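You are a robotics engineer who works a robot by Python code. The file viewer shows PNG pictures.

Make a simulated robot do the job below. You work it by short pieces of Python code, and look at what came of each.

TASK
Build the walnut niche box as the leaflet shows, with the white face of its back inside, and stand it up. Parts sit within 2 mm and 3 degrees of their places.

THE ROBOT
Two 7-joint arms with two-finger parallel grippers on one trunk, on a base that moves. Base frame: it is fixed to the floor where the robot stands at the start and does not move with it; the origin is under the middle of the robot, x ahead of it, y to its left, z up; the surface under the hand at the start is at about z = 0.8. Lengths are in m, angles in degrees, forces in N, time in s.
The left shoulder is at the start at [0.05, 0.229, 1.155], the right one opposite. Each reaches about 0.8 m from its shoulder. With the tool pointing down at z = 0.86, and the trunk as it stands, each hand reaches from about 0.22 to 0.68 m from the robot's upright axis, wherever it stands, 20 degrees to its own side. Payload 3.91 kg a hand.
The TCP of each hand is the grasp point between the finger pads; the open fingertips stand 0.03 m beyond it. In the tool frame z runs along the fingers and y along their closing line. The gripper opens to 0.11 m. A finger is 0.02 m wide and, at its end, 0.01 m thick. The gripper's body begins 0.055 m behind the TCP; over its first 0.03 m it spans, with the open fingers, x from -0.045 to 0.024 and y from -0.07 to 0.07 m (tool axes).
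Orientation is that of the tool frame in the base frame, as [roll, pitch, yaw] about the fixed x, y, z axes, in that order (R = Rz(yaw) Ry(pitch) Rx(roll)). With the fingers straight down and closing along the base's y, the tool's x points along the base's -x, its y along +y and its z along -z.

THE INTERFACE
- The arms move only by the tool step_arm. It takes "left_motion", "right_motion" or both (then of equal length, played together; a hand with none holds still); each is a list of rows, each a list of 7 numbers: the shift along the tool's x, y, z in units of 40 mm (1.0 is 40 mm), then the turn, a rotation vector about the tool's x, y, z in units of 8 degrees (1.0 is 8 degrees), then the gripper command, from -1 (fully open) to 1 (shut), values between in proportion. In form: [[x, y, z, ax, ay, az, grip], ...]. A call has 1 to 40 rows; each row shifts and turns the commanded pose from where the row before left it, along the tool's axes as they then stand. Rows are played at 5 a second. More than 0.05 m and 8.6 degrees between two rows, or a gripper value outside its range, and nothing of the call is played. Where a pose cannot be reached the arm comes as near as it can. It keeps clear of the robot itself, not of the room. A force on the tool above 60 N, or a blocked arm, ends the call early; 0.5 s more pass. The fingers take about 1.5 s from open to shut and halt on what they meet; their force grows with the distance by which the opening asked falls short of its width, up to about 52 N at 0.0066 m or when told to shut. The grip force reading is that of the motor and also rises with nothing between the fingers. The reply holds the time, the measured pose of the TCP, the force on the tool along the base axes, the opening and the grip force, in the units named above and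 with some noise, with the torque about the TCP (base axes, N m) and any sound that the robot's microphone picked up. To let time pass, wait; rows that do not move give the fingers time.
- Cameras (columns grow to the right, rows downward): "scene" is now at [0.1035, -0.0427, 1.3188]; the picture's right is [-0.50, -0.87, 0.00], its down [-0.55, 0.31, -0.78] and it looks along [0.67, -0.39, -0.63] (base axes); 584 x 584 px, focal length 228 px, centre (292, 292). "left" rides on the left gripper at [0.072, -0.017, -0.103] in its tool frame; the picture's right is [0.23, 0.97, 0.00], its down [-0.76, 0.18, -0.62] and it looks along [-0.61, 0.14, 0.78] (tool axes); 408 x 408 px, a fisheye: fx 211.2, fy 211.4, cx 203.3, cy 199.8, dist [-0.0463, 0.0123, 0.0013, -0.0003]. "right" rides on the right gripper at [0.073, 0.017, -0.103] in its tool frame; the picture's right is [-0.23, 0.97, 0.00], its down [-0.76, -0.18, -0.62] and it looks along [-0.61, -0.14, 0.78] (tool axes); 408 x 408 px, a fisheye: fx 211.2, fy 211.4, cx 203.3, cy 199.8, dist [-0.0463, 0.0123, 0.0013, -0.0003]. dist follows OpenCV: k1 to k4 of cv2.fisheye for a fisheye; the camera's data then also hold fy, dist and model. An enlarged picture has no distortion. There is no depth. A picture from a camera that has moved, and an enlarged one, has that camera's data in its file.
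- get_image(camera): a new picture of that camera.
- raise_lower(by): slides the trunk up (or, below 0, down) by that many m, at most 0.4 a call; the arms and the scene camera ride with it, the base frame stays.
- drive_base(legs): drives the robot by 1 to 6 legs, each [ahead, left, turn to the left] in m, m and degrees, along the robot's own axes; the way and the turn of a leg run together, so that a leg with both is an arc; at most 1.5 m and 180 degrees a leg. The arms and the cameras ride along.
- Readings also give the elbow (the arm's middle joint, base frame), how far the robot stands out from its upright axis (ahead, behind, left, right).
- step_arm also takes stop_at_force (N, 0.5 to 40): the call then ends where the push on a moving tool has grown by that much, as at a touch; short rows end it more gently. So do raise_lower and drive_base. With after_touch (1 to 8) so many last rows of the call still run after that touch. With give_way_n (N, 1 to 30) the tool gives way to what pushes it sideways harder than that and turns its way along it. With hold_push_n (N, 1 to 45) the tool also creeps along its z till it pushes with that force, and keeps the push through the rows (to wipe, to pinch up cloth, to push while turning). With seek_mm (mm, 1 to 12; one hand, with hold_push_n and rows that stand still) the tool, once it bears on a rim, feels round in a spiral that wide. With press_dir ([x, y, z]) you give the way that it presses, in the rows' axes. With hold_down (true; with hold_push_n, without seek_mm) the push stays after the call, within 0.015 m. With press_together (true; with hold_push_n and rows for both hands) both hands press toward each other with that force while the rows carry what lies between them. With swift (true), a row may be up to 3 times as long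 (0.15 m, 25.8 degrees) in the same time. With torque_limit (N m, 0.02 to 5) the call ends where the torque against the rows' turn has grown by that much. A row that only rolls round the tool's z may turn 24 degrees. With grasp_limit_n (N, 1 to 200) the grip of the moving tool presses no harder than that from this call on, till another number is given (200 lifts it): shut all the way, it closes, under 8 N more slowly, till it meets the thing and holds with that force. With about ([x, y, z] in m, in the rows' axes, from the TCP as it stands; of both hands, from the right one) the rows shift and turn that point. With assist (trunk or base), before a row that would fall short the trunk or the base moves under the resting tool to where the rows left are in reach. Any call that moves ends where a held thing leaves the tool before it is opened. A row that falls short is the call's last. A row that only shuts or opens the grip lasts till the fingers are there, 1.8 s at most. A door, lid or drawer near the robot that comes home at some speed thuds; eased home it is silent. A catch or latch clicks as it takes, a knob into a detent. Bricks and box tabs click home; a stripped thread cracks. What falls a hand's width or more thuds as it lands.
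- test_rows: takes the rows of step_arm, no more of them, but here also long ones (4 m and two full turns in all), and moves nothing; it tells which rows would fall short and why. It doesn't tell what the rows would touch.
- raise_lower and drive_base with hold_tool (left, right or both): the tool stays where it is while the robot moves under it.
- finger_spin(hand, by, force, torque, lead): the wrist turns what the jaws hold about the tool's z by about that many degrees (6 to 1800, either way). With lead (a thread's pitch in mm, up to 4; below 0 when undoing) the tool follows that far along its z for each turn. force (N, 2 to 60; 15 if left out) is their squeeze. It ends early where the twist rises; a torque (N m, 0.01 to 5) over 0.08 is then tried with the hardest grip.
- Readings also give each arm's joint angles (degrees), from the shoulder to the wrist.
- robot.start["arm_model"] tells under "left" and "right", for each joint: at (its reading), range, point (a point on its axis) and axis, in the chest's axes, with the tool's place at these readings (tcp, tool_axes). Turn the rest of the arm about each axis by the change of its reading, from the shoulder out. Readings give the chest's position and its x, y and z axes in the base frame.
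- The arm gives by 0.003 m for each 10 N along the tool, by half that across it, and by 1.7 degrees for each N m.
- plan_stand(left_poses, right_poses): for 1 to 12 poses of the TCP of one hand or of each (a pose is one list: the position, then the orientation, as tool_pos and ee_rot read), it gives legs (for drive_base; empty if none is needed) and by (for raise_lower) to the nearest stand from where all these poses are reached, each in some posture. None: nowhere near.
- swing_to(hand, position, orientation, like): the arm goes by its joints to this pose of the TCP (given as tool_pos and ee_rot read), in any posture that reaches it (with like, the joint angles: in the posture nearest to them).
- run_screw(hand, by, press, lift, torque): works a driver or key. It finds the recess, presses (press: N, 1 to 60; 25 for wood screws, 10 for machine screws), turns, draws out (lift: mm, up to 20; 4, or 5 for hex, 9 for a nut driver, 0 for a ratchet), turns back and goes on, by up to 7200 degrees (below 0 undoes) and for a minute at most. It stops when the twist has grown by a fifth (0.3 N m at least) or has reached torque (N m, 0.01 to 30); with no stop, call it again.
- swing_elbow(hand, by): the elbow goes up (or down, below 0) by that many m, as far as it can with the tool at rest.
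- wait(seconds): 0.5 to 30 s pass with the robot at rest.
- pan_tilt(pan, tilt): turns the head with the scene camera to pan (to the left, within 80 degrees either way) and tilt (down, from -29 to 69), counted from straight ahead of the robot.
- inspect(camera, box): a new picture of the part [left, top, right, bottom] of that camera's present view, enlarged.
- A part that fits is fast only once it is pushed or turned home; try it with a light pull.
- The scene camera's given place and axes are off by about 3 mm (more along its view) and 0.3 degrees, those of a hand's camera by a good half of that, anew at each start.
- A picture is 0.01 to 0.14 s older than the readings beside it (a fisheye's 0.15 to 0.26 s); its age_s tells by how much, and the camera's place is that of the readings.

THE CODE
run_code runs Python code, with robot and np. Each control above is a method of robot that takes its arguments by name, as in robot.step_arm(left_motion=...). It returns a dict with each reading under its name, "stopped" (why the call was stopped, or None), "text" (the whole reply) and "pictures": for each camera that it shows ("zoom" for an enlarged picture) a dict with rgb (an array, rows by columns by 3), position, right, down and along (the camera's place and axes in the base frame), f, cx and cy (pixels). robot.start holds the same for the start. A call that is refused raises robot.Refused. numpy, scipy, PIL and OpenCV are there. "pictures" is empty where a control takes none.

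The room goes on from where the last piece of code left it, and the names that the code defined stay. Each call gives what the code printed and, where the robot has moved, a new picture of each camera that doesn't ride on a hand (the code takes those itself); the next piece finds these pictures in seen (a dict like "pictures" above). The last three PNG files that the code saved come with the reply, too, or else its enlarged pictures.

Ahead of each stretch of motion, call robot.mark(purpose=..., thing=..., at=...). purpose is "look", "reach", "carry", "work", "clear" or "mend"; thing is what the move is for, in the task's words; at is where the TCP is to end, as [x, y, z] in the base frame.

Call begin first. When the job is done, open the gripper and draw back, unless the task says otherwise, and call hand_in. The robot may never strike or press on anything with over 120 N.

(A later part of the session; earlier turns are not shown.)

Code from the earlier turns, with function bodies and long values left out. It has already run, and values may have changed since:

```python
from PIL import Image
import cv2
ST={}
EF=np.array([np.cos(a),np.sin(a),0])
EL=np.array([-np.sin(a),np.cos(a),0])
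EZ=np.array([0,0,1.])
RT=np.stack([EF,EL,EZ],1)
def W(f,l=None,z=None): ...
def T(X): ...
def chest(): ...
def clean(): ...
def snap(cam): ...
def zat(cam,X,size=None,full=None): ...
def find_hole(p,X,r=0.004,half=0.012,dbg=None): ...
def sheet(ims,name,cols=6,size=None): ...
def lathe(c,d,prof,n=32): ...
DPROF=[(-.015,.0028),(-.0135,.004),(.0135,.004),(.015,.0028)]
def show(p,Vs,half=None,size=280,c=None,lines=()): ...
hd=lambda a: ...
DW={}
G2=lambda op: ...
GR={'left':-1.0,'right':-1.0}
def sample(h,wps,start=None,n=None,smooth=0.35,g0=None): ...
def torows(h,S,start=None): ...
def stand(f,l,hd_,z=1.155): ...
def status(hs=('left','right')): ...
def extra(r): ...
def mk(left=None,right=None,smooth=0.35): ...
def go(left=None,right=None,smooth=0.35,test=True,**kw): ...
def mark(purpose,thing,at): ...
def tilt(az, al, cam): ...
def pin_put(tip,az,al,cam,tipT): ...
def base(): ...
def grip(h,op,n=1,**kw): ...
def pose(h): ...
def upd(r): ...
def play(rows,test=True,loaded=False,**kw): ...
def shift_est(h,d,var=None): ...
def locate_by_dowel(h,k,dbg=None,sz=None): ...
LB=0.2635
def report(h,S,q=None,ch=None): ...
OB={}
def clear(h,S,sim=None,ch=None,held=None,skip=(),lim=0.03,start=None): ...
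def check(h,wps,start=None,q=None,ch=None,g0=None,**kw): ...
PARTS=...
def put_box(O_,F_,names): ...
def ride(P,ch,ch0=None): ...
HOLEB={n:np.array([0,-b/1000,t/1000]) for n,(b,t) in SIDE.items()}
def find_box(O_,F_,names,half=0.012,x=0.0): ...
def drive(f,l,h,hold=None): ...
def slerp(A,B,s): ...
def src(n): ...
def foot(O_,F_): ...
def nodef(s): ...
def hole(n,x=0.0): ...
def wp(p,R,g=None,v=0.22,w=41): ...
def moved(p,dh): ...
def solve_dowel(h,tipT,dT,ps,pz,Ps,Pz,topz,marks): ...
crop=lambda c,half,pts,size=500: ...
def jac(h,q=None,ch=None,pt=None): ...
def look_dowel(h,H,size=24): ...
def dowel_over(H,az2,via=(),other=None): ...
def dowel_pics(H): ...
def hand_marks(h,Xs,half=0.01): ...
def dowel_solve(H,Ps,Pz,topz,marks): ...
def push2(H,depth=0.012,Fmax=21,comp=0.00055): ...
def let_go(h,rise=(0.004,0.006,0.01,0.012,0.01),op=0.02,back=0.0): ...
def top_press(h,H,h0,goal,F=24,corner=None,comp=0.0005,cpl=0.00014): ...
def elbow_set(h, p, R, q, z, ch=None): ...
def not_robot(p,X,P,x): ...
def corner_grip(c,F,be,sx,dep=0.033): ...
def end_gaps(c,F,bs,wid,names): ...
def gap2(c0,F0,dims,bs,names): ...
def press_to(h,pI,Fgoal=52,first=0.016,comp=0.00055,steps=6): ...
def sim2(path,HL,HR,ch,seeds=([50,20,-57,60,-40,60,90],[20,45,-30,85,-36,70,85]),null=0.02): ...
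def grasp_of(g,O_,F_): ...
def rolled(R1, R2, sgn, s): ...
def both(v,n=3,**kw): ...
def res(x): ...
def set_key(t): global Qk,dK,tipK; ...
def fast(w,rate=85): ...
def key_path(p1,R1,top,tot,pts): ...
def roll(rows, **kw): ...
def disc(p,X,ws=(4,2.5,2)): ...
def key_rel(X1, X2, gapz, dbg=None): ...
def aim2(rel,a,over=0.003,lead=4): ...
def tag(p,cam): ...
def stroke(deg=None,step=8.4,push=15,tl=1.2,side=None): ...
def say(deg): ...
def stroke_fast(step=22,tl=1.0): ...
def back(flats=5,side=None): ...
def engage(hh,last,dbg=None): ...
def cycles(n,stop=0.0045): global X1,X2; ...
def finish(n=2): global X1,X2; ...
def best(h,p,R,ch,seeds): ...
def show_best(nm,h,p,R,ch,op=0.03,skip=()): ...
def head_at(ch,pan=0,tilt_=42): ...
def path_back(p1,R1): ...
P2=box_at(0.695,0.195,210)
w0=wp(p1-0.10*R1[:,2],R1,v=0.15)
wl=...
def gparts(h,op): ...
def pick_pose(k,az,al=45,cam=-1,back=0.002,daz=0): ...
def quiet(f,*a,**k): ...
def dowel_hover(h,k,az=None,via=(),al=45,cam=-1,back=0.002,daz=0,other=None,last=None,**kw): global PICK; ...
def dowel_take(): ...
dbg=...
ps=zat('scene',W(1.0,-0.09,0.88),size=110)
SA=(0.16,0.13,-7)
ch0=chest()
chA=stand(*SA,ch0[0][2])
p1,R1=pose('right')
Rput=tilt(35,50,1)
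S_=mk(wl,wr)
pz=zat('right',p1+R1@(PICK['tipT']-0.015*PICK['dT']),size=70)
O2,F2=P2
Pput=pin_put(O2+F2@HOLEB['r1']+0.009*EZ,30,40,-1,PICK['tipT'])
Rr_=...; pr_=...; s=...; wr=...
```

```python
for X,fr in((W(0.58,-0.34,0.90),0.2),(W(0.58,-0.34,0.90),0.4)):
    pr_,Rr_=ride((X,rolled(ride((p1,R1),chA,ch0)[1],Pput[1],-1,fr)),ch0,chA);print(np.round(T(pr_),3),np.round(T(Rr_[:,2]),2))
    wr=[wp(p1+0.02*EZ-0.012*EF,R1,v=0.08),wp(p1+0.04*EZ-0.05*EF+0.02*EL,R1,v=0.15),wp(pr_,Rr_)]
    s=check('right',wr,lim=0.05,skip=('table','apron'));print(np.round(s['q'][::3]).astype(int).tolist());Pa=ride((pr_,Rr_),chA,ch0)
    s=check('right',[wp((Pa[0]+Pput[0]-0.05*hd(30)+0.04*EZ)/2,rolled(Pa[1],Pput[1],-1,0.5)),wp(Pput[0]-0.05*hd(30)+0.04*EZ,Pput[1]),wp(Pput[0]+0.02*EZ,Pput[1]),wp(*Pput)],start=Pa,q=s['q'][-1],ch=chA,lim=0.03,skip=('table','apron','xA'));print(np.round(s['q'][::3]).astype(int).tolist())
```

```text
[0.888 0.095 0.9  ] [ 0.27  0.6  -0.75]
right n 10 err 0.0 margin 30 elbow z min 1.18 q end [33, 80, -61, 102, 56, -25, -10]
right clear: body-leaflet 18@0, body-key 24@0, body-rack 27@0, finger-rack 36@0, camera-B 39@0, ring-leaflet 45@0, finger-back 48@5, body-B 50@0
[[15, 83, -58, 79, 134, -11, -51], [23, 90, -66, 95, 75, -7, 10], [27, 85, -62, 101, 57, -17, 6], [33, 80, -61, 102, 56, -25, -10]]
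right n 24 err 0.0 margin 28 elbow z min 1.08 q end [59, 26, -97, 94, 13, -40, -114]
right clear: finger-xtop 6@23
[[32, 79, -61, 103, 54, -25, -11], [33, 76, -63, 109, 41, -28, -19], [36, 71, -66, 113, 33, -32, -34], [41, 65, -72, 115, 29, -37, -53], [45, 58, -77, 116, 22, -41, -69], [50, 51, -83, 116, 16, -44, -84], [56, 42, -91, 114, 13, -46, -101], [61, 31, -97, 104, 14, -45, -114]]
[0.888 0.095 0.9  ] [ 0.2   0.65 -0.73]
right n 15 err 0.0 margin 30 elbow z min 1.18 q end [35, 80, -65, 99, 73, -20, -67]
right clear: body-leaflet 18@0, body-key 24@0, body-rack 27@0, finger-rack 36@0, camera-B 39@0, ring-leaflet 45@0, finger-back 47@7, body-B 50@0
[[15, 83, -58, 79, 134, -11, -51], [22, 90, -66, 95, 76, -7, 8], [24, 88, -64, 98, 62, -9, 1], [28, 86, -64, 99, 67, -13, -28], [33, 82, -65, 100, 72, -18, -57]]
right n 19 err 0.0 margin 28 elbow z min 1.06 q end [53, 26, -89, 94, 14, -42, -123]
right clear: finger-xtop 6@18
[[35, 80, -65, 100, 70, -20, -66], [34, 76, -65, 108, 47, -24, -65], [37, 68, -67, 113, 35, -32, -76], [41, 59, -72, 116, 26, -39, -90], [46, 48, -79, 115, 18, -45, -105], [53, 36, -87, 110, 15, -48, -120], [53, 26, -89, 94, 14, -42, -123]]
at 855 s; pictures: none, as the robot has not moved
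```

```python
pr_,Rr_=ride((W(0.58,-0.35,0.90),rolled(ride((p1,R1),chA,ch0)[1],Pput[1],-1,0.25)),ch0,chA)
wr=[wp(p1+0.02*EZ-0.012*EF,R1,v=0.08),wp(p1+0.04*EZ-0.05*EF+0.02*EL,R1,v=0.15),wp(pr_,Rr_)]
mark('carry','side with top and bottom',wl[-1]['p'])
go(left=wl,right=wr);status()
BO,BF=find_box(*P2,['b1','b2','t1','t2'],half=0.014,x=-LB);put_box(BO,BF,['A','bot','top']);print(foot(BO,BF));clean()
```

```text
left T [630.5 261.4 941.4] z [0.872 0.489 0.007] x [ 0.007  0.001 -1.   ] F [-0.1 -0.  -2.3] M [ 0.59 -0.35 -0.28] w 0.0177 gf 52.2 q [12, 2, -58, 91, -71, -34, 81] el [0.17 0.19 0.93]
right T [896.1  89.9 900. ] z [ 0.246  0.615 -0.749] x [ 0.445 -0.758 -0.477] F [ 0.1  1.  -0.1] M [ 0.01 -0.    0.02] w 0.006 gf 50.9 q [40, 81, -70, 100, 64, -22, -27] el [ 0.76 -0.28  1.18]
box seen ['b1', 'b2', 't1', 't2'] err 0.33 O [710.2 315.3 818. ] turn -0.85
[[0.71, 0.315], [0.588, 0.247], [0.685, 0.072], [0.808, 0.141]]
at 859 s; pictures: scene, 2057_zoom.png, 2058_zoom.png, 2059_zoom.png
```

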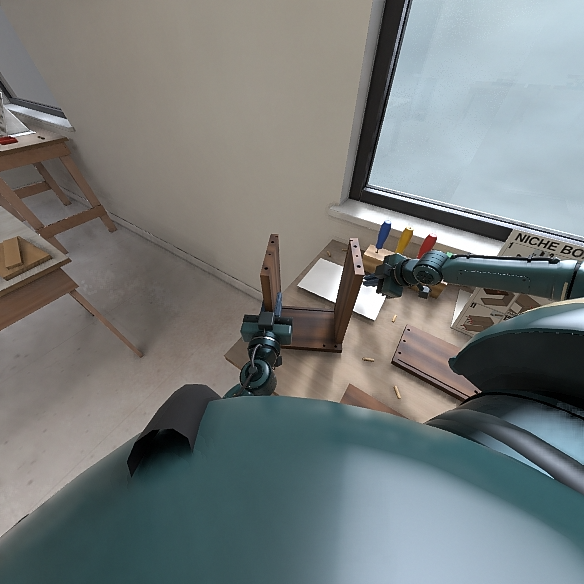

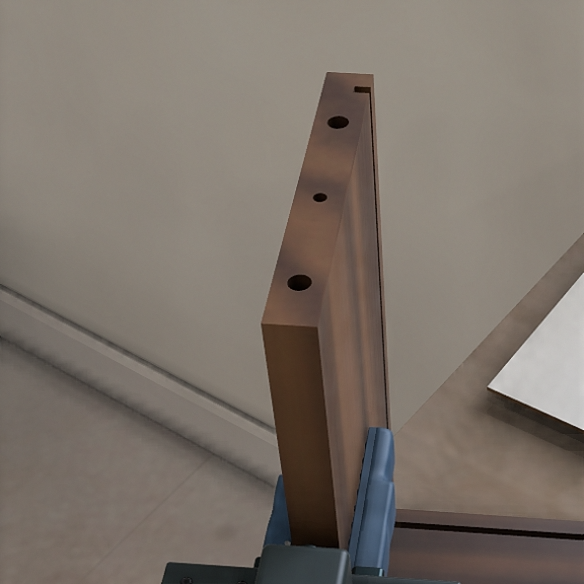

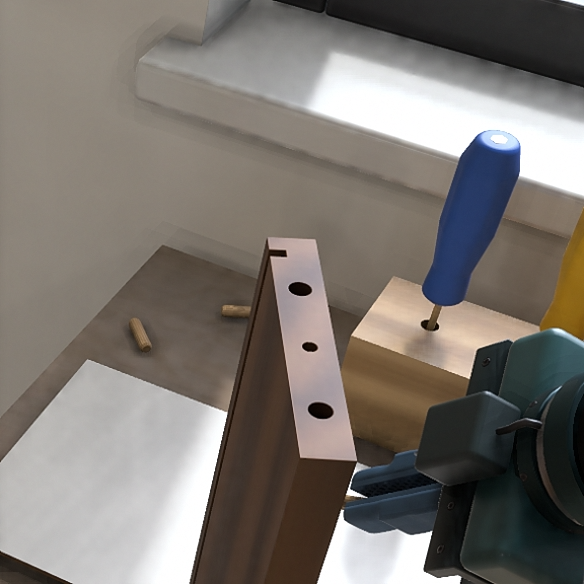

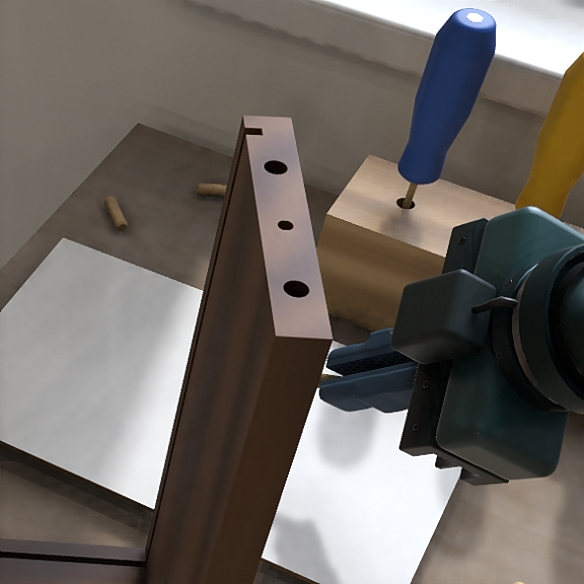

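```python
p1,R1=pose('left');Y=BF[:,1];ch0=chest();chA=stand(*SA,ch0[0][2])
pl_,Rl_=ride((W(0.52,0.33,1.13),tilt(-15,55,-1)),ch0,chA);print(np.round(T(pl_),3))
wl=[wp(p1+0.04*EZ-0.015*Y,R1,v=0.15),wp(p1+0.15*EZ-0.075*Y,tilt(30,70,-1)),wp(pl_,Rl_)]
s=check('left',wl,g0=G2(0.05),lim=0.03);print(np.round(s['q'][::3]).astype(int).tolist());print(robot.test_rows(left_motion=torows('left',sample('left',wl)))['text'])
(f0_,l0_),h0_=base()
for h,P_ in(('left',(pl_,Rl_)),('right',pose('right'))):
    S=[ride(P_,stand(f0_+(SA[0]-f0_)*t,l0_+(SA[1]-l0_)*t,h0_+(SA[2]-h0_)*t,ch0[0][2]),ch0)+(G2(0.045),) for t in np.linspace(0,1,20)];clear(h,S,lim=0.07)
```

```text
[0.272 0.364 1.13 ]
left n 14 err 275.0 margin 0 elbow z min 0.93 q end [44, 113, -44, 144, 40, -50, 80]
left clear: finger-xbot 11@4, body-xbot 14@0
[[12, 3, -58, 93, -68, -35, 78], [16, 4, -60, 118, -34, -60, 44], [19, 4, -53, 140, -19, -91, 29], [23, 29, -40, 144, 4, -103, 42], [34, 110, -34, 144, 37, -53, 84]]
left hand would fall short: row 8, 9, 10, 11, 12, 13, 14 (row 8: joint 4 at its end (1 is at the shoulder); short by 0.012 m and 1.0 degrees; the last pose is in reach with the trunk moved by -0.2 m; with assist the robot looks for a place from which the rows are in reach)
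left clear: all > 70
right clear: finger-B 40@6, finger-back 55@0, finger-table 58@0, body-xtop 67@0
at 859 s; pictures: scene
```

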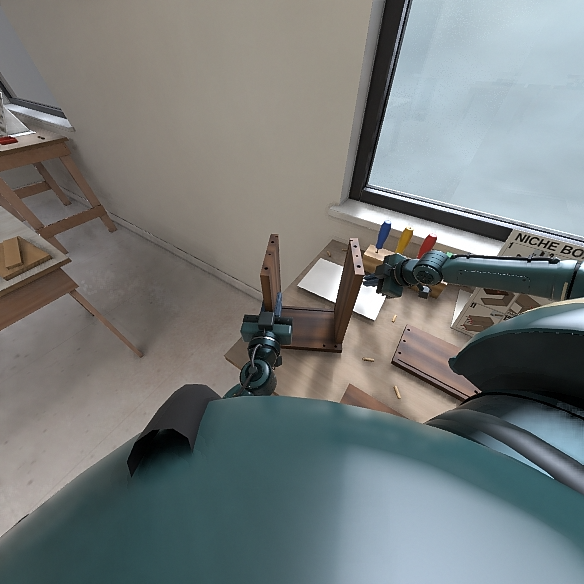

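```python
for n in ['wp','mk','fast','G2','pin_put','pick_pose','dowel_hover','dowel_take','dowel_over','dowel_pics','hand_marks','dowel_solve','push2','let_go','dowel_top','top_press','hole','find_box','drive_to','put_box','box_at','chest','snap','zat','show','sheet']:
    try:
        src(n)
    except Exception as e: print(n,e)
print(list(OB.keys()))
print(PICK)
print(HOLEB)
print(PARTS)
status()
```

```text
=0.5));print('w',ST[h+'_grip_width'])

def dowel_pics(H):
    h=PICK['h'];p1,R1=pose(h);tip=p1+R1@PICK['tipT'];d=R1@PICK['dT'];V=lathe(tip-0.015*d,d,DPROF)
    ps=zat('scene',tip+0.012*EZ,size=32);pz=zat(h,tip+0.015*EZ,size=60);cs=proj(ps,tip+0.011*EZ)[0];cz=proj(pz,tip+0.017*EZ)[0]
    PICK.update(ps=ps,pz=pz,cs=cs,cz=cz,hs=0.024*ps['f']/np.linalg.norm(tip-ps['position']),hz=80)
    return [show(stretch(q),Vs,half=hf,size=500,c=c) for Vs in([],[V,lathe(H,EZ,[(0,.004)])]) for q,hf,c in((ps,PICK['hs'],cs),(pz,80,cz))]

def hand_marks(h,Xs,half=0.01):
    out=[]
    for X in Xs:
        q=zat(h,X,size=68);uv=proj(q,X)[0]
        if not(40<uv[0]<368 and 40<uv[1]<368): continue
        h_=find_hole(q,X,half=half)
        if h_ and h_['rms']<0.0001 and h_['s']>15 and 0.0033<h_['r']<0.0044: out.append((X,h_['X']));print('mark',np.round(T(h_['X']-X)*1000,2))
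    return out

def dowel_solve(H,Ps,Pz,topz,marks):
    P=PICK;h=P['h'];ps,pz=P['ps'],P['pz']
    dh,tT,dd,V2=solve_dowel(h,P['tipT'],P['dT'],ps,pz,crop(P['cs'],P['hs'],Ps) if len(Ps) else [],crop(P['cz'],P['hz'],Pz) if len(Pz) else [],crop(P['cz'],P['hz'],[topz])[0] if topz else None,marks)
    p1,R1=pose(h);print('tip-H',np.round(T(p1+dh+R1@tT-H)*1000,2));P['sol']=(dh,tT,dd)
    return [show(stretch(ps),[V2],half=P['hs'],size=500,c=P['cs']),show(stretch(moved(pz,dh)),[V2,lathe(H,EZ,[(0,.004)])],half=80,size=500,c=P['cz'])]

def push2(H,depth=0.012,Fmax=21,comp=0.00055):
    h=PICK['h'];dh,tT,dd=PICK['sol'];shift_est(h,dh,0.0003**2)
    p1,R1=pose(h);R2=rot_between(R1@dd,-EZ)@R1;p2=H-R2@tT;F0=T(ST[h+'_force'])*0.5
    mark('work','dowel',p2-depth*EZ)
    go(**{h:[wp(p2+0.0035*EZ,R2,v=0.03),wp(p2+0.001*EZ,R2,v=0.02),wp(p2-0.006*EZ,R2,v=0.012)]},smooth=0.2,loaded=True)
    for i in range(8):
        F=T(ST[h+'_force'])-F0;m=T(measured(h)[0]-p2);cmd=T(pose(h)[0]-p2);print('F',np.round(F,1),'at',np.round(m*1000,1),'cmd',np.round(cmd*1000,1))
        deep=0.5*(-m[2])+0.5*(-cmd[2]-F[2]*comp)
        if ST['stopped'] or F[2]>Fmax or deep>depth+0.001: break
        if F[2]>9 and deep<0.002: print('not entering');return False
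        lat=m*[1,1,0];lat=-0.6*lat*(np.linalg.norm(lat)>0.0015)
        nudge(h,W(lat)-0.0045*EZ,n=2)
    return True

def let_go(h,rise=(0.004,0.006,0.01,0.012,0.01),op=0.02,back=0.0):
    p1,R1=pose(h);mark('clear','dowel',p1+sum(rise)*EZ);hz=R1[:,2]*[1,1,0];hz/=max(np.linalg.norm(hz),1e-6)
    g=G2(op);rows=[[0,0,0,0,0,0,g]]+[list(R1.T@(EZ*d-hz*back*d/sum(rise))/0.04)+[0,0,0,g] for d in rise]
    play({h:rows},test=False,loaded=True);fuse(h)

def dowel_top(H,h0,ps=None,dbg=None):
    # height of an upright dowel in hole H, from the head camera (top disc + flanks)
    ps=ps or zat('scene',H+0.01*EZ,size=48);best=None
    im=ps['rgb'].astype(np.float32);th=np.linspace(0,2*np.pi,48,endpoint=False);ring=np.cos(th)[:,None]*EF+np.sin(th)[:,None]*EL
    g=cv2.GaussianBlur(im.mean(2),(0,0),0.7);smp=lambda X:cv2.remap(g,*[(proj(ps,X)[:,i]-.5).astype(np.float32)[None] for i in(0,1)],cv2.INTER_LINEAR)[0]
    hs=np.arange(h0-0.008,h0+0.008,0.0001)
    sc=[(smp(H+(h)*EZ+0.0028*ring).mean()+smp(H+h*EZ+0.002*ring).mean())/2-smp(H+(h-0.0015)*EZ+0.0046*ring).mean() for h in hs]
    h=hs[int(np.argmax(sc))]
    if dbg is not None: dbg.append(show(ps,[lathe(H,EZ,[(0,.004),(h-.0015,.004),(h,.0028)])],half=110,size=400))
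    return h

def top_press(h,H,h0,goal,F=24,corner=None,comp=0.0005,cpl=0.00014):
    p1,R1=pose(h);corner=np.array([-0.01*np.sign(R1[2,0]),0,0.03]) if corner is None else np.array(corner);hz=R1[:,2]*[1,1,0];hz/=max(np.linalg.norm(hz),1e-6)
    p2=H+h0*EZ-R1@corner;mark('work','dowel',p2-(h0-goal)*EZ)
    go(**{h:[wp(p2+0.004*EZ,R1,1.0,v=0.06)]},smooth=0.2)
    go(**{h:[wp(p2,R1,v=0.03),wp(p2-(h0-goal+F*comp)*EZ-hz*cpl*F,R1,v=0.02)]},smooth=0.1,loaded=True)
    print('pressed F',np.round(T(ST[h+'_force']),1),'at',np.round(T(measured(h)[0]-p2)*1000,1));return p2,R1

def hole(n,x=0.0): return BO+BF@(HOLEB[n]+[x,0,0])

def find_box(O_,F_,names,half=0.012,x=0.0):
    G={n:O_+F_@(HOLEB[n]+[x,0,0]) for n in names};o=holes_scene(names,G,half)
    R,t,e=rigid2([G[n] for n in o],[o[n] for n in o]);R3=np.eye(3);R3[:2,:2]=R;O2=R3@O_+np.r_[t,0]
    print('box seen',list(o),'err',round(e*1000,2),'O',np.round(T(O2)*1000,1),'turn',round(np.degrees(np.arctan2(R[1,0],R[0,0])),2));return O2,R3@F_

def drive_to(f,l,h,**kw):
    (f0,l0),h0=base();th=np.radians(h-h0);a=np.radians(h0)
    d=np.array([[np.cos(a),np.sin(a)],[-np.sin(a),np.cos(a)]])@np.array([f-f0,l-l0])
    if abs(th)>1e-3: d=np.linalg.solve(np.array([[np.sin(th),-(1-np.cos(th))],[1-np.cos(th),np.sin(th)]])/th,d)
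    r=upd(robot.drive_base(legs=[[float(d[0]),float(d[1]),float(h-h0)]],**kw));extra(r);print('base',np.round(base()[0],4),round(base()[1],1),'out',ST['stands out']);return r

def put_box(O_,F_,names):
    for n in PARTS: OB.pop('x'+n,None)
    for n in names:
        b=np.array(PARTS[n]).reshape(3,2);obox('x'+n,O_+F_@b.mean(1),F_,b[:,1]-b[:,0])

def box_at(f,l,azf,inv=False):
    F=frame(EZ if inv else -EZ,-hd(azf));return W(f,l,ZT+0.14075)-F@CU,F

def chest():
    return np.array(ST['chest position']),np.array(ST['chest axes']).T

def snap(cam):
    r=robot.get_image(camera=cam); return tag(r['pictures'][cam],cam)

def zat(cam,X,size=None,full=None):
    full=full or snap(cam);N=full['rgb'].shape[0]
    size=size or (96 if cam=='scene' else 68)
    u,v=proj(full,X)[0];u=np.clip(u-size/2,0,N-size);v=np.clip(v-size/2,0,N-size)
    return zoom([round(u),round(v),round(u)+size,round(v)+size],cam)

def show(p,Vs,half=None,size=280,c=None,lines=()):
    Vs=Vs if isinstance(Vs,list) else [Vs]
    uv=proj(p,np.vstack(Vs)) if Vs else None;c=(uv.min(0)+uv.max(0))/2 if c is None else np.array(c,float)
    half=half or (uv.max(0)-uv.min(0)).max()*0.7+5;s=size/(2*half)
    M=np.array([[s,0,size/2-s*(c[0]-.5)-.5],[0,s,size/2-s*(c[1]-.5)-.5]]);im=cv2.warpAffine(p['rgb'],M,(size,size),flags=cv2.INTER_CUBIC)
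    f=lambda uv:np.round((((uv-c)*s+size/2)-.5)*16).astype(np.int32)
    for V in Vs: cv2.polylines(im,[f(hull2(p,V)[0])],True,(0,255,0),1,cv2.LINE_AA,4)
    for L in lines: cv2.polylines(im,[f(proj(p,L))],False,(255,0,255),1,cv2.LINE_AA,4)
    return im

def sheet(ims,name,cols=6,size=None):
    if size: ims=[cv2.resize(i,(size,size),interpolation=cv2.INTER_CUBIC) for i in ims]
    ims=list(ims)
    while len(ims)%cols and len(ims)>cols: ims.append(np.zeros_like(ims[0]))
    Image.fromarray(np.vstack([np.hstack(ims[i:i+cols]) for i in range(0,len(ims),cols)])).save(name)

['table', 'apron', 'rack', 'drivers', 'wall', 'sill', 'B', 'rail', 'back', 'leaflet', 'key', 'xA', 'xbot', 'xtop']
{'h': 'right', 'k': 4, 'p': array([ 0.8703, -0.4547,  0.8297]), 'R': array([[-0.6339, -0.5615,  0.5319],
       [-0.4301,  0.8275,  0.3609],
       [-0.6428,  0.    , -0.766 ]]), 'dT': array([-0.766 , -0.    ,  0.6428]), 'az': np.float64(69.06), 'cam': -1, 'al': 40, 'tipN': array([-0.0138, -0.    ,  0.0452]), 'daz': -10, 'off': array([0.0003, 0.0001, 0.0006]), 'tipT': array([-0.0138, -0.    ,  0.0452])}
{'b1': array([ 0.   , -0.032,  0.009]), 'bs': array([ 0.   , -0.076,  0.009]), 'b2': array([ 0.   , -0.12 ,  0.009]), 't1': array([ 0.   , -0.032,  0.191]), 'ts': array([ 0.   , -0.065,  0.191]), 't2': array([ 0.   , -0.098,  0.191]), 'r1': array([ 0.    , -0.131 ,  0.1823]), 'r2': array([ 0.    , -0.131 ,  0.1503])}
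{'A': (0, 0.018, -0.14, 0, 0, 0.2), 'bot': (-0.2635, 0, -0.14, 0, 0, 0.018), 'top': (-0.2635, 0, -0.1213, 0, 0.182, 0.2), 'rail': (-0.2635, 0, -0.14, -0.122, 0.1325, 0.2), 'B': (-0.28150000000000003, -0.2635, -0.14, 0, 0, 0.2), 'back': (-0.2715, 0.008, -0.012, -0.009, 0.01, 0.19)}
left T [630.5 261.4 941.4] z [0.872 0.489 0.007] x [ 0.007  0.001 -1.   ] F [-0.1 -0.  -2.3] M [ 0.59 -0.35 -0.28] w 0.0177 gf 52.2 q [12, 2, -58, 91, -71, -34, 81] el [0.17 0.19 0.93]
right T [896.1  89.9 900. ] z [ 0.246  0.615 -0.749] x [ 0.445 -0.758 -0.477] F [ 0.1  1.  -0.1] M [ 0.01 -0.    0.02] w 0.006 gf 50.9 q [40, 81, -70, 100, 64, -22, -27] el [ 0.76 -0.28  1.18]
at 859 s; pictures: none, as the robot has not moved
```

```python
p=snap('scene');Image.fromarray(cv2.resize(p['rgb'],(1168,1168),interpolation=cv2.INTER_CUBIC)).save('s.png')
print(base());print(np.round(T(BO),4));print(np.round(RT.T@BF,3))
for n in HOLEB: print(n,np.round(T(hole(n)),4))
for k,b in OB.items(): print(k,b)
```

```text
(array([ 0.2766, -0.0491]), 54.2)
[0.7102 0.3153 0.818 ]
[[ 0.     0.873  0.487]
 [ 0.     0.487 -0.873]
 [-1.     0.     0.   ]]
b1 [0.6866 0.2918 0.818 ]
bs [0.6482 0.2704 0.818 ]
b2 [0.6098 0.249  0.818 ]
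t1 [0.7753 0.1329 0.818 ]
ts [0.7465 0.1168 0.818 ]
t2 [0.7176 0.1007 0.818 ]
r1 [0.6846 0.0923 0.818 ]
r2 [0.669  0.1202 0.818 ]
table (array([ 0.6007, -0.6702,  0.7875]), array([[ 0.907,  0.421,  0.   ],
       [-0.421,  0.907,  0.   ],
       [ 0.   ,  0.   ,  1.   ]]), array([0.328 , 0.695 , 0.0125]))
apron (array([ 0.6062, -0.6535,  0.7275]), array([[ 0.907,  0.421,  0.   ],
       [-0.421,  0.907,  0.   ],
       [ 0.   ,  0.   ,  1.   ]]), array([0.295 , 0.6625, 0.0475]))
rack (array([ 0.9883, -0.424 ,  0.835 ]), array([[ 0.907,  0.421,  0.   ],
       [-0.421,  0.907,  0.   ],
       [ 0.   ,  0.   ,  1.   ]]), array([0.035 , 0.1385, 0.035 ]))
drivers (array([ 1.0016, -0.3955,  0.9325]), array([[ 0.907,  0.421,  0.   ],
       [-0.421,  0.907,  0.   ],
       [ 0.   ,  0.   ,  1.   ]]), array([0.018 , 0.087 , 0.0625]))
wall (array([ 1.1792, -0.5473,  1.1   ]), array([[ 0.907,  0.421,  0.   ],
       [-0.421,  0.907,  0.   ],
       [ 0.   ,  0.   ,  1.   ]]), array([0.1, 2. , 1.1]))
sill (array([ 0.8614, -1.0062,  0.9125]), array([[ 0.907,  0.421,  0.   ],
       [-0.421,  0.907,  0.   ],
       [ 0.   ,  0.   ,  1.   ]]), array([0.045 , 0.95  , 0.0225]))
B (array([ 0.6632, -0.4744,  0.809 ]), array([[-0.4202,  0.9074,  0.    ],
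       [-0.9074, -0.4202,  0.    ],
       [ 0.    ,  0.    ,  1.    ]]), array([0.1  , 0.07 , 0.009]))
rail (array([ 0.4784, -0.3474,  0.809 ]), array([[-0.4118,  0.9113,  0.    ],
       [-0.9113, -0.4118,  0.    ],
       [ 0.    ,  0.    ,  1.    ]]), array([0.1318, 0.0338, 0.009 ]))
back (array([ 0.92  , -0.2255,  0.8015]), array([[ 0.9222,  0.3867, -0.    ],
       [-0.3867,  0.9222,  0.    ],
       [ 0.    ,  0.    ,  1.    ]]), array([0.0899, 0.141 , 0.0015]))
leaflet (array([ 0.8141, -0.7941,  0.9013]), array([[ 0.4445,  0.421 , -0.7906],
       [-0.2064,  0.907 ,  0.367 ],
       [ 0.8717,  0.    ,  0.4901]]), array([0.17 , 0.215, 0.06 ]))
key (array([ 0.9461, -0.5174,  0.9245]), array([[ 0.907,  0.421,  0.   ],
       [-0.421,  0.907,  0.   ],
       [ 0.   ,  0.   ,  1.   ]]), array([0.0395, 0.0135, 0.0125]))
xA (array([ 0.7145, -0.118 ,  0.809 ]), array([[ 0.    ,  0.9973,  0.0741],
       [ 0.    ,  0.0741, -0.9973],
       [-1.    ,  0.    ,  0.    ]]), array([0.009, 0.07 , 0.1  ]))
xbot (array([ 0.7078, -0.0272,  0.9497]), array([[ 0.    ,  0.9973,  0.0741],
       [ 0.    ,  0.0741, -0.9973],
       [-1.    ,  0.    ,  0.    ]]), array([0.1318, 0.07  , 0.009 ]))
xtop (array([ 0.7306, -0.208 ,  0.9497]), array([[ 0.    ,  0.9973,  0.0741],
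       [ 0.    ,  0.0741, -0.9973],
       [-1.    ,  0.    ,  0.    ]]), array([0.1318, 0.0607, 0.009 ]))
at 859 s; pictures: s.png
```

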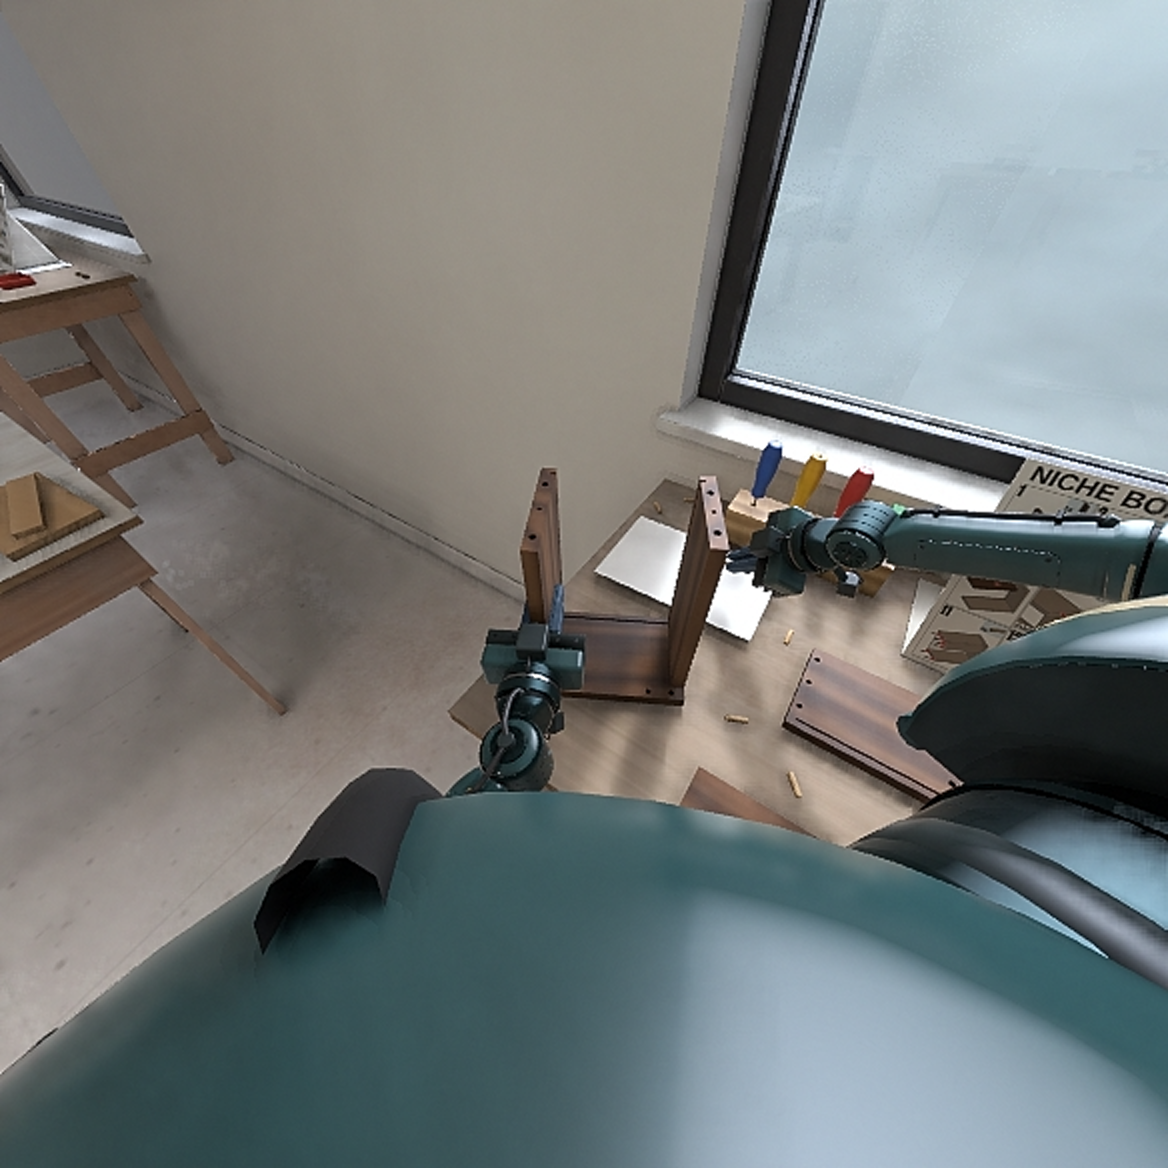

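```python
print(SA)
chA=stand(*SA,z=chest()[0][2]);ch0=chest();print(np.round(T(ch0[0]),3),np.round(T(chA[0]),3))
p1,R1=pose('left')
for (f,l,z,az,al) in [(0.66,0.28,1.16,-25,55),(0.64,0.30,1.16,-20,50),(0.68,0.32,1.16,-20,50),(0.62,0.33,1.16,-10,40),(0.66,0.27,1.16,-30,45)]:
    P=ride((W(f,l,z),tilt(az,al,-1)),ch0,chA);print((f,l,z,az,al),np.round(T(P[0]),3))
    w=[wp(p1+0.005*EZ,R1,G2(0.05),v=0.03),wp(p1-0.03*R1[:,2]+0.17*EZ,slerp(R1,P[1],0.3)),wp(*P)]
    s=check('left',w,skip=())
```

```text
(0.16, 0.13, -7)
[ 0.274 -0.048  1.232] [0.16  0.13  1.232]
(0.66, 0.28, 1.16, -25, 55) [0.383 0.463 1.16 ]
left n 15 err 0.0 margin 7 elbow z min 0.93 q end [35, 34, -11, 132, 40, -95, 21]
left clear: finger-xbot -6@0, body-xbot 11@0
(0.64, 0.3, 1.16, -20, 50) [0.356 0.455 1.16 ]
left n 16 err 0.0 margin 5 elbow z min 0.93 q end [35, 29, -6, 135, 38, -108, 22]
left clear: finger-xbot -7@0, body-xbot 11@0
(0.68, 0.32, 1.16, -20, 50) [0.358 0.5   1.16 ]
left n 16 err 0.0 margin 8 elbow z min 0.93 q end [37, 33, -6, 127, 41, -101, 18]
left clear: finger-xbot -6@0, body-xbot 11@0
(0.62, 0.33, 1.16, -10, 40) [0.32  0.452 1.16 ]
left n 16 err 0.0 margin 1 elbow z min 0.93 q end [55, 60, -32, 135, 60, -99, 52]
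left clear: finger-xbot -6@0, body-xbot 11@0
(0.66, 0.27, 1.16, -30, 45) [0.392 0.458 1.16 ]
left n 15 err 0.0 margin 10 elbow z min 0.93 q end [43, 31, -13, 126, 48, -105, 19]
left clear: finger-xbot -7@0, body-xbot 11@0
at 859 s; pictures: none, as the robot has not moved
```

```python
def arc(f,l,h,n=12):
    (f0,l0),h0=base();th=np.radians(h-h0);a=np.radians(h0);Rm=np.array([[np.cos(a),-np.sin(a)],[np.sin(a),np.cos(a)]]);d=Rm.T@np.array([f-f0,l-l0])
    M=lambda t:np.eye(2) if abs(t)<1e-4 else np.array([[np.sin(t),-(1-np.cos(t))],[1-np.cos(t),np.sin(t)]])/t
    d=np.linalg.solve(M(th),d);return [(*(np.array([f0,l0])+Rm@M(th*s)@d*s),h0+(h-h0)*s) for s in np.linspace(0,1,n)]
def sweep(h,P,goal,g=None,held=None,q=None,lim=0.05):
    z=chest()[0][2];c0=stand(*base()[0],base()[1],z=z)
    S=[(*ride(P,stand(*b,z=z),c0),GR[h] if g is None else g) for b in arc(*goal)];return clear(h,S,None,held=held,lim=lim)
for (f,l,z,az,al) in [(0.68,0.30,1.14,-25,70),(0.68,0.33,1.14,-20,70),(0.70,0.27,1.15,-25,65),(0.70,0.22,1.15,-25,60)]:
    P=ride((W(f,l,z),tilt(az,al,-1)),ch0,chA);print((f,l,z,az,al),np.round(T(P[0]),3))
    w=[wp(p1+0.005*EZ,R1,G2(0.05),v=0.03),wp(p1-0.05*R1[:,2]+0.13*EZ,slerp(R1,P[1],0.15)),wp(*P)]
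    s=check('left',w,skip=());sweep('left',P,SA,G2(0.03))
sweep('right',pose('right'),SA)
```

```text
(0.68, 0.3, 1.14, -25, 70) [0.375 0.49  1.14 ]
left n 15 err 0.0 margin 6 elbow z min 0.93 q end [25, 59, -21, 132, 34, -54, 38]
left clear: finger-xbot -8@6, body-xbot 11@0
left clear: finger-xbot 39@11
(0.68, 0.33, 1.14, -20, 70) [0.349 0.504 1.14 ]
left n 16 err 0.0 margin 5 elbow z min 0.93 q end [20, 62, -15, 133, 32, -55, 41]
left clear: finger-xbot -9@6, body-xbot 11@0
left clear: finger-xbot 39@11
(0.7, 0.27, 1.15, -25, 65) [0.411 0.493 1.15 ]
left n 15 err 0.0 margin 10 elbow z min 0.93 q end [35, 46, -23, 127, 36, -69, 31]
left clear: finger-xbot -9@6, body-xbot 11@0
left clear: finger-xbot 47@10
(0.7, 0.22, 1.15, -25, 60) [0.455 0.469 1.15 ]
left n 14 err 0.0 margin 13 elbow z min 0.93 q end [41, 32, -26, 124, 30, -83, 28]
left clear: finger-xbot -9@6, body-xbot 11@0
left clear: camera-xbot 45@11, finger-xbot 45@8
right clear: finger-B 49@3
at 859 s; pictures: none, as the robot has not moved
```

```python
P=ride((W(0.70,0.27,1.15),tilt(-25,65,-1)),ch0,chA)
w=[wp(p1,R1,G2(0.05),v=0.03),wp(p1-0.09*R1[:,2]+0.09*EZ,R1,v=0.16),wp(P[0]*0.25+0.75*(p1-0.09*R1[:,2]+0.16*EZ),slerp(R1,P[1],0.25)),wp(*P,1.0)]
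S=sample('left',w);s=report('left',S);clear('left',S[2:],None,lim=0.03)
print([round(0.11*(1-x[2])/2,3) for x in S]);print([round(float((x[0]-p1)@R1[:,2]),3) for x in S])
```

```text
left n 16 err 0.0 margin 6 elbow z min 0.93 q end [36, 47, -24, 127, 36, -69, 31]
left clear: finger-xbot 11@0, body-xbot 14@0
[0.007, 0.024, 0.043, 0.05, 0.05, 0.05, 0.05, 0.05, 0.05, 0.046, 0.038, 0.029, 0.02, 0.01, 0.003, 0.0]
[-0.0, -0.0, -0.004, -0.019, -0.041, -0.063, -0.082, -0.088, -0.087, -0.085, -0.084, -0.082, -0.08, -0.079, -0.077, -0.077]
at 859 s; pictures: none, as the robot has not moved
```

```python
mark('clear','bottom',P[0])
w=w[1:];S=sample('left',w,g0=G2(0.045));
for i in range(len(S)):
    if S[i][2]<G2(0.045): pass
rows=[[0,0,0,0,0,0,G2(0.045)]]+torows('left',S)
r=play({'left':rows});print(r['stopped']);status(['left'])
p=snap('scene');Image.fromarray(cv2.resize(p['rgb'],(876,876),interpolation=cv2.INTER_CUBIC)).save('s.png')
sweep('left',pose('left'),SA)
```

```text
None
left T [ 405.5  492.9 1148.1] z [ 0.725  0.539 -0.429] x [-0.337 -0.265 -0.903] F [ 0.6 -0.5  0.5] M [-0.01  0.   -0.02] w 0.0 gf 40.0 q [32, 44, -20, 128, 36, -71, 29] el [0.03 0.36 1.05]
left clear: finger-xbot 45@10
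at 862 s; pictures: scene, s.png
```

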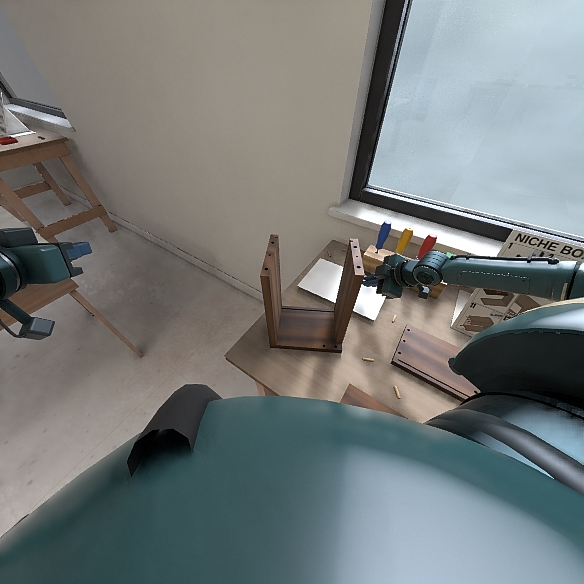

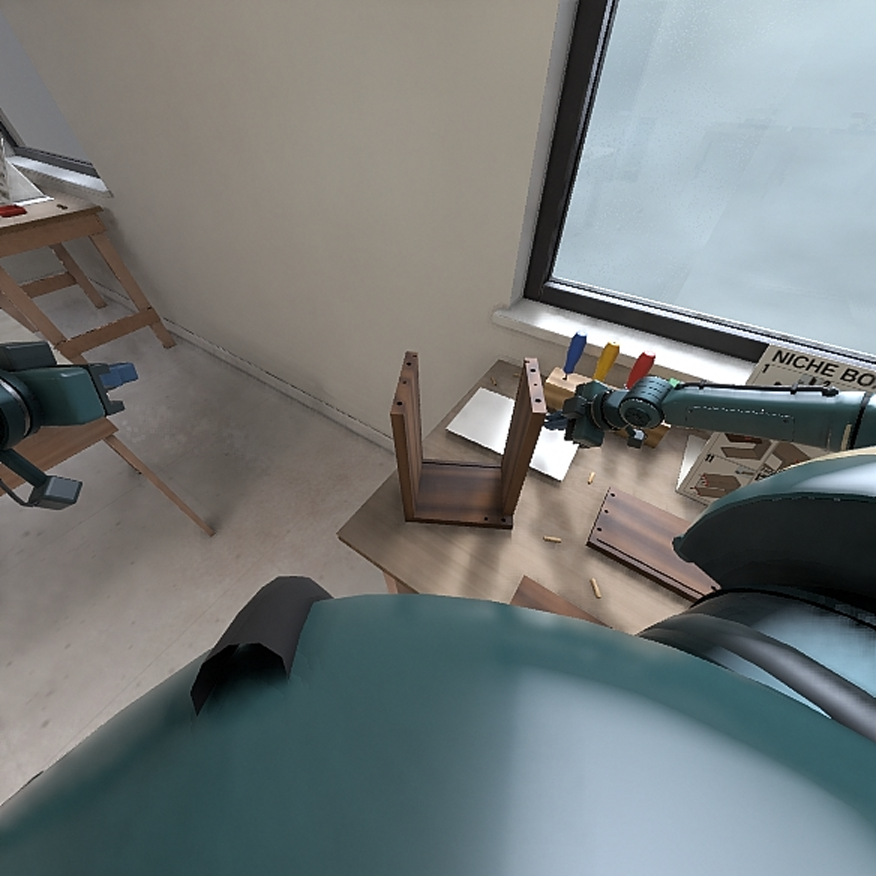

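```python
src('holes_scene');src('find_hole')
mark('carry','dowel',ride(pose('right'),chA)[0])
r=drive(*SA);print(r['stopped'])
r=upd(robot.pan_tilt(pan=0,tilt=44));extra(r)
status()
p=snap('scene');Image.fromarray(cv2.resize(p['rgb'],(1168,1168),interpolation=cv2.INTER_CUBIC)).save('s.png')
```

```text
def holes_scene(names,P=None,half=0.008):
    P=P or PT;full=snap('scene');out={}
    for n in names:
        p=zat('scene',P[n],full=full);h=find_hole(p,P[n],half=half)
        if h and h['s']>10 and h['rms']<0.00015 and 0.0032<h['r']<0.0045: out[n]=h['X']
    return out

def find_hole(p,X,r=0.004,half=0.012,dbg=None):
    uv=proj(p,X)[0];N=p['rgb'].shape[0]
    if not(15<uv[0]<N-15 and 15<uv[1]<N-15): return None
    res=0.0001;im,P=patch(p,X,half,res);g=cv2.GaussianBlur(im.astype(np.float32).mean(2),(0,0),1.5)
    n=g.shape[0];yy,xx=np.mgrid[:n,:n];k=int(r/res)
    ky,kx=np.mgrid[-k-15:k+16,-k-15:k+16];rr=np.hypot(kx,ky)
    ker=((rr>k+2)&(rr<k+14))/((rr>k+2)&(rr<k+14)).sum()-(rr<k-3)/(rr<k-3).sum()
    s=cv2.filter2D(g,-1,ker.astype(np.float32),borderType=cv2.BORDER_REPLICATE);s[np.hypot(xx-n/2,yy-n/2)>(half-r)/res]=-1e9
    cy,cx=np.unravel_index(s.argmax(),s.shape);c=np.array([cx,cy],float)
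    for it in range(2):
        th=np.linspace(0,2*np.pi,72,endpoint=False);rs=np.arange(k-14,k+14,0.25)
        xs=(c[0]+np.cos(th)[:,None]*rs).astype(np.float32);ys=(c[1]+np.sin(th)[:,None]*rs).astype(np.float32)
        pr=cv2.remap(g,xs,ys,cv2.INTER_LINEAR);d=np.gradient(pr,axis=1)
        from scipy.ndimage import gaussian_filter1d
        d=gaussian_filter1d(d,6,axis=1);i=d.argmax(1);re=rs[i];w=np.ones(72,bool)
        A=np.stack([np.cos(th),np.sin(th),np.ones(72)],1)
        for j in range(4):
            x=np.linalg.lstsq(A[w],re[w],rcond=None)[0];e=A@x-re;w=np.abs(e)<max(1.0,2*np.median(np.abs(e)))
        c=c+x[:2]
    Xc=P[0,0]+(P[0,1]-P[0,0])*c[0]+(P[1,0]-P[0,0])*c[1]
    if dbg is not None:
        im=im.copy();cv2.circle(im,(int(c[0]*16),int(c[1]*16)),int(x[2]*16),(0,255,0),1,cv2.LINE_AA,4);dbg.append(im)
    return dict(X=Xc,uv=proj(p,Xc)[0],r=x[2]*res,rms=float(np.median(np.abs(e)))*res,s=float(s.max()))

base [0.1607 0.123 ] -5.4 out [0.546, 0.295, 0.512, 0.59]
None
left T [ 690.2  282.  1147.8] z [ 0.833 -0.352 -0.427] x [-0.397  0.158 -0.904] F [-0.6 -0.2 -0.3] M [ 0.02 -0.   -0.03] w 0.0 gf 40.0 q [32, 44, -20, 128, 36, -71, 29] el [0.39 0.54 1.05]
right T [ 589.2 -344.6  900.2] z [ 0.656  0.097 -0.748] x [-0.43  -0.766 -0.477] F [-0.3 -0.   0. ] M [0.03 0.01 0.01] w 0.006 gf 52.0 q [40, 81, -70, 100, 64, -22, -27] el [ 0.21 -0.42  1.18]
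at 867 s; pictures: scene, s.png
```

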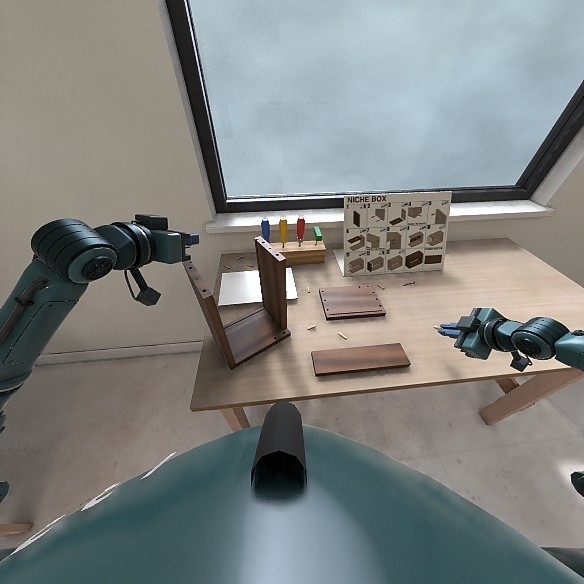

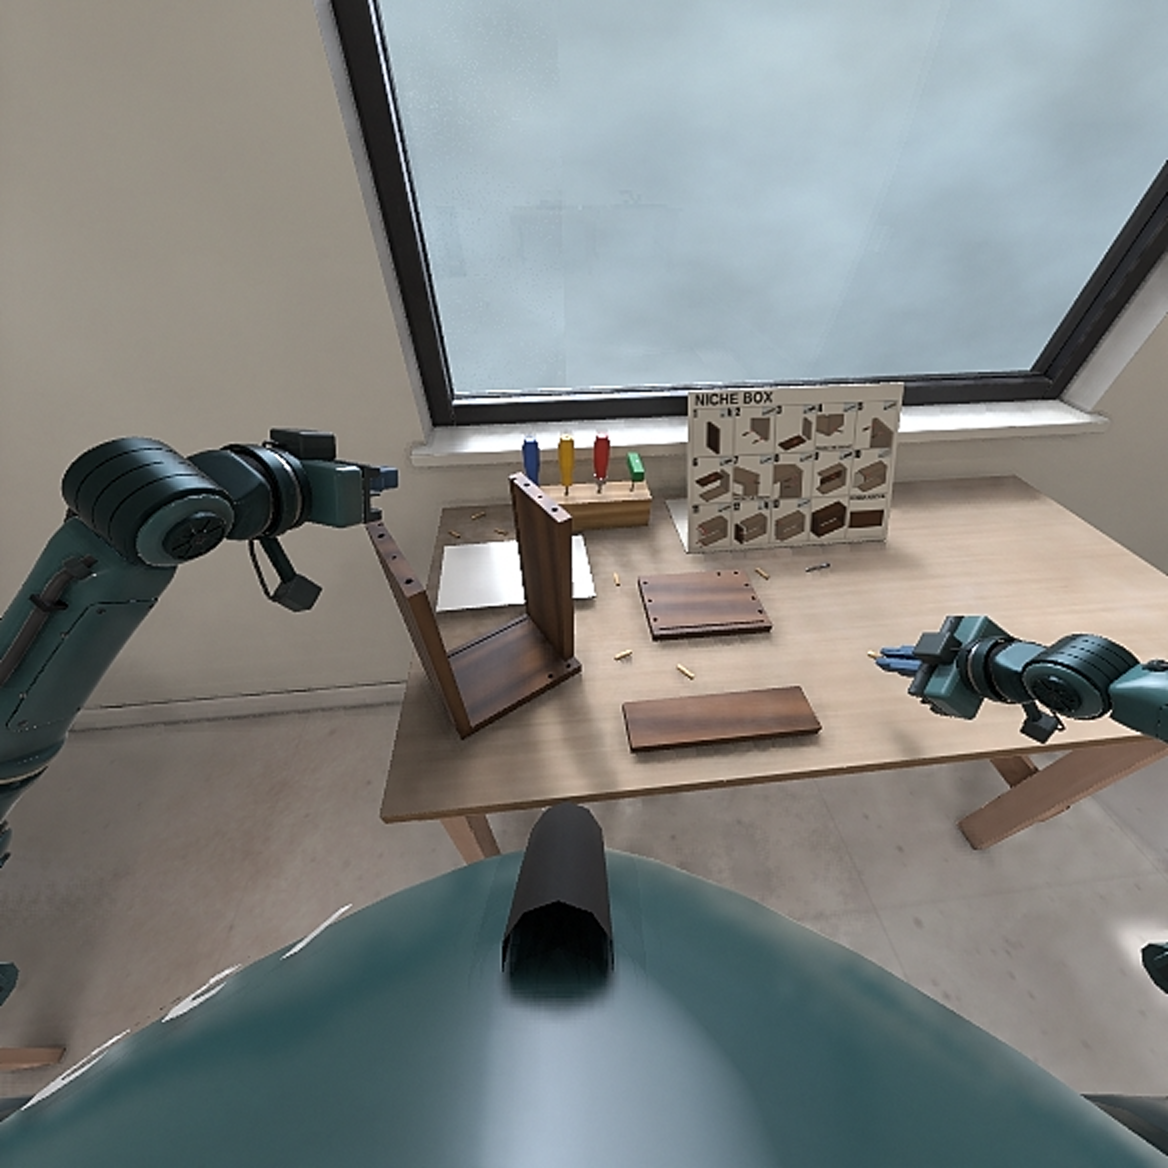

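```python
G={n:hole(n) for n in('r1','r2')};G.update({n+'e':hole(n,-LB) for n in('b1','bs','b2','t1','ts','t2')})
full=snap('scene');dbg=[];seenH={}
for n,X in G.items():
    q=zat('scene',X,size=48,full=full);h_=find_hole(q,X,half=0.012,dbg=dbg)
    if h_: print(n,np.round(T(h_['X']-X)*1000,2),round(h_['r']*1000,2),round(h_['rms']*1000,3),round(h_['s'],1));seenH[n]=h_['X']
sheet(dbg,'a.png',cols=4)
q=zat('scene',hole('r1'),size=70);Image.fromarray(show(q,[lathe(hole(n),EZ,[(0,.004)]) for n in('r1','r2')],half=200,size=700)).save('b.png')
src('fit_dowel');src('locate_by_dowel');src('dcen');print(DW)
```

```text
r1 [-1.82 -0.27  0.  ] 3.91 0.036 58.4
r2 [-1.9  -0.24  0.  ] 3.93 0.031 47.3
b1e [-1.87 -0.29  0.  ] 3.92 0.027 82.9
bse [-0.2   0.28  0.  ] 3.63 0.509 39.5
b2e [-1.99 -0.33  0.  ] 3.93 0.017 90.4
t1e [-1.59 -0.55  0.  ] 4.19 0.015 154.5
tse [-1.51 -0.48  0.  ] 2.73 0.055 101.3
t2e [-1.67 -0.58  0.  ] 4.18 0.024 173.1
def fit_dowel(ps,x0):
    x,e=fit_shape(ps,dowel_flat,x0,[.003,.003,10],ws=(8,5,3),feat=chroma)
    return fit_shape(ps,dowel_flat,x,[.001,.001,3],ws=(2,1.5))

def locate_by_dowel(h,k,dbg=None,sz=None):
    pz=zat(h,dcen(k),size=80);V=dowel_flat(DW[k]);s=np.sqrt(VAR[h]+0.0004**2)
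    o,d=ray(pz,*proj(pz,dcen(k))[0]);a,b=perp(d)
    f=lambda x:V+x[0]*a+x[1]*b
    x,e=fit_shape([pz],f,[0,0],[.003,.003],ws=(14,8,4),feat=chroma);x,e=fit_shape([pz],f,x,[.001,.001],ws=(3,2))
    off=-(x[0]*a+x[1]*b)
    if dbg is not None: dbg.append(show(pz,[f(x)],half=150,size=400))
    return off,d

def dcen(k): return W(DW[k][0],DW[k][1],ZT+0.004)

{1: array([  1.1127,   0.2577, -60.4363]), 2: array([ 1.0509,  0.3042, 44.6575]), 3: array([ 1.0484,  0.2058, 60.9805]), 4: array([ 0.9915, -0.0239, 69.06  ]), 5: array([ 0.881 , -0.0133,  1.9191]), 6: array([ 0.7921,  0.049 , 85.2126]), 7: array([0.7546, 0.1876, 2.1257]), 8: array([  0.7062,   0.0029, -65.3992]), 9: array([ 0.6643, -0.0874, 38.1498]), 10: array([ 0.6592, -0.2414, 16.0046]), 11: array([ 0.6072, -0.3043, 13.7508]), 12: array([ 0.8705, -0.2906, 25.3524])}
at 867 s; pictures: a.png, b.png
```

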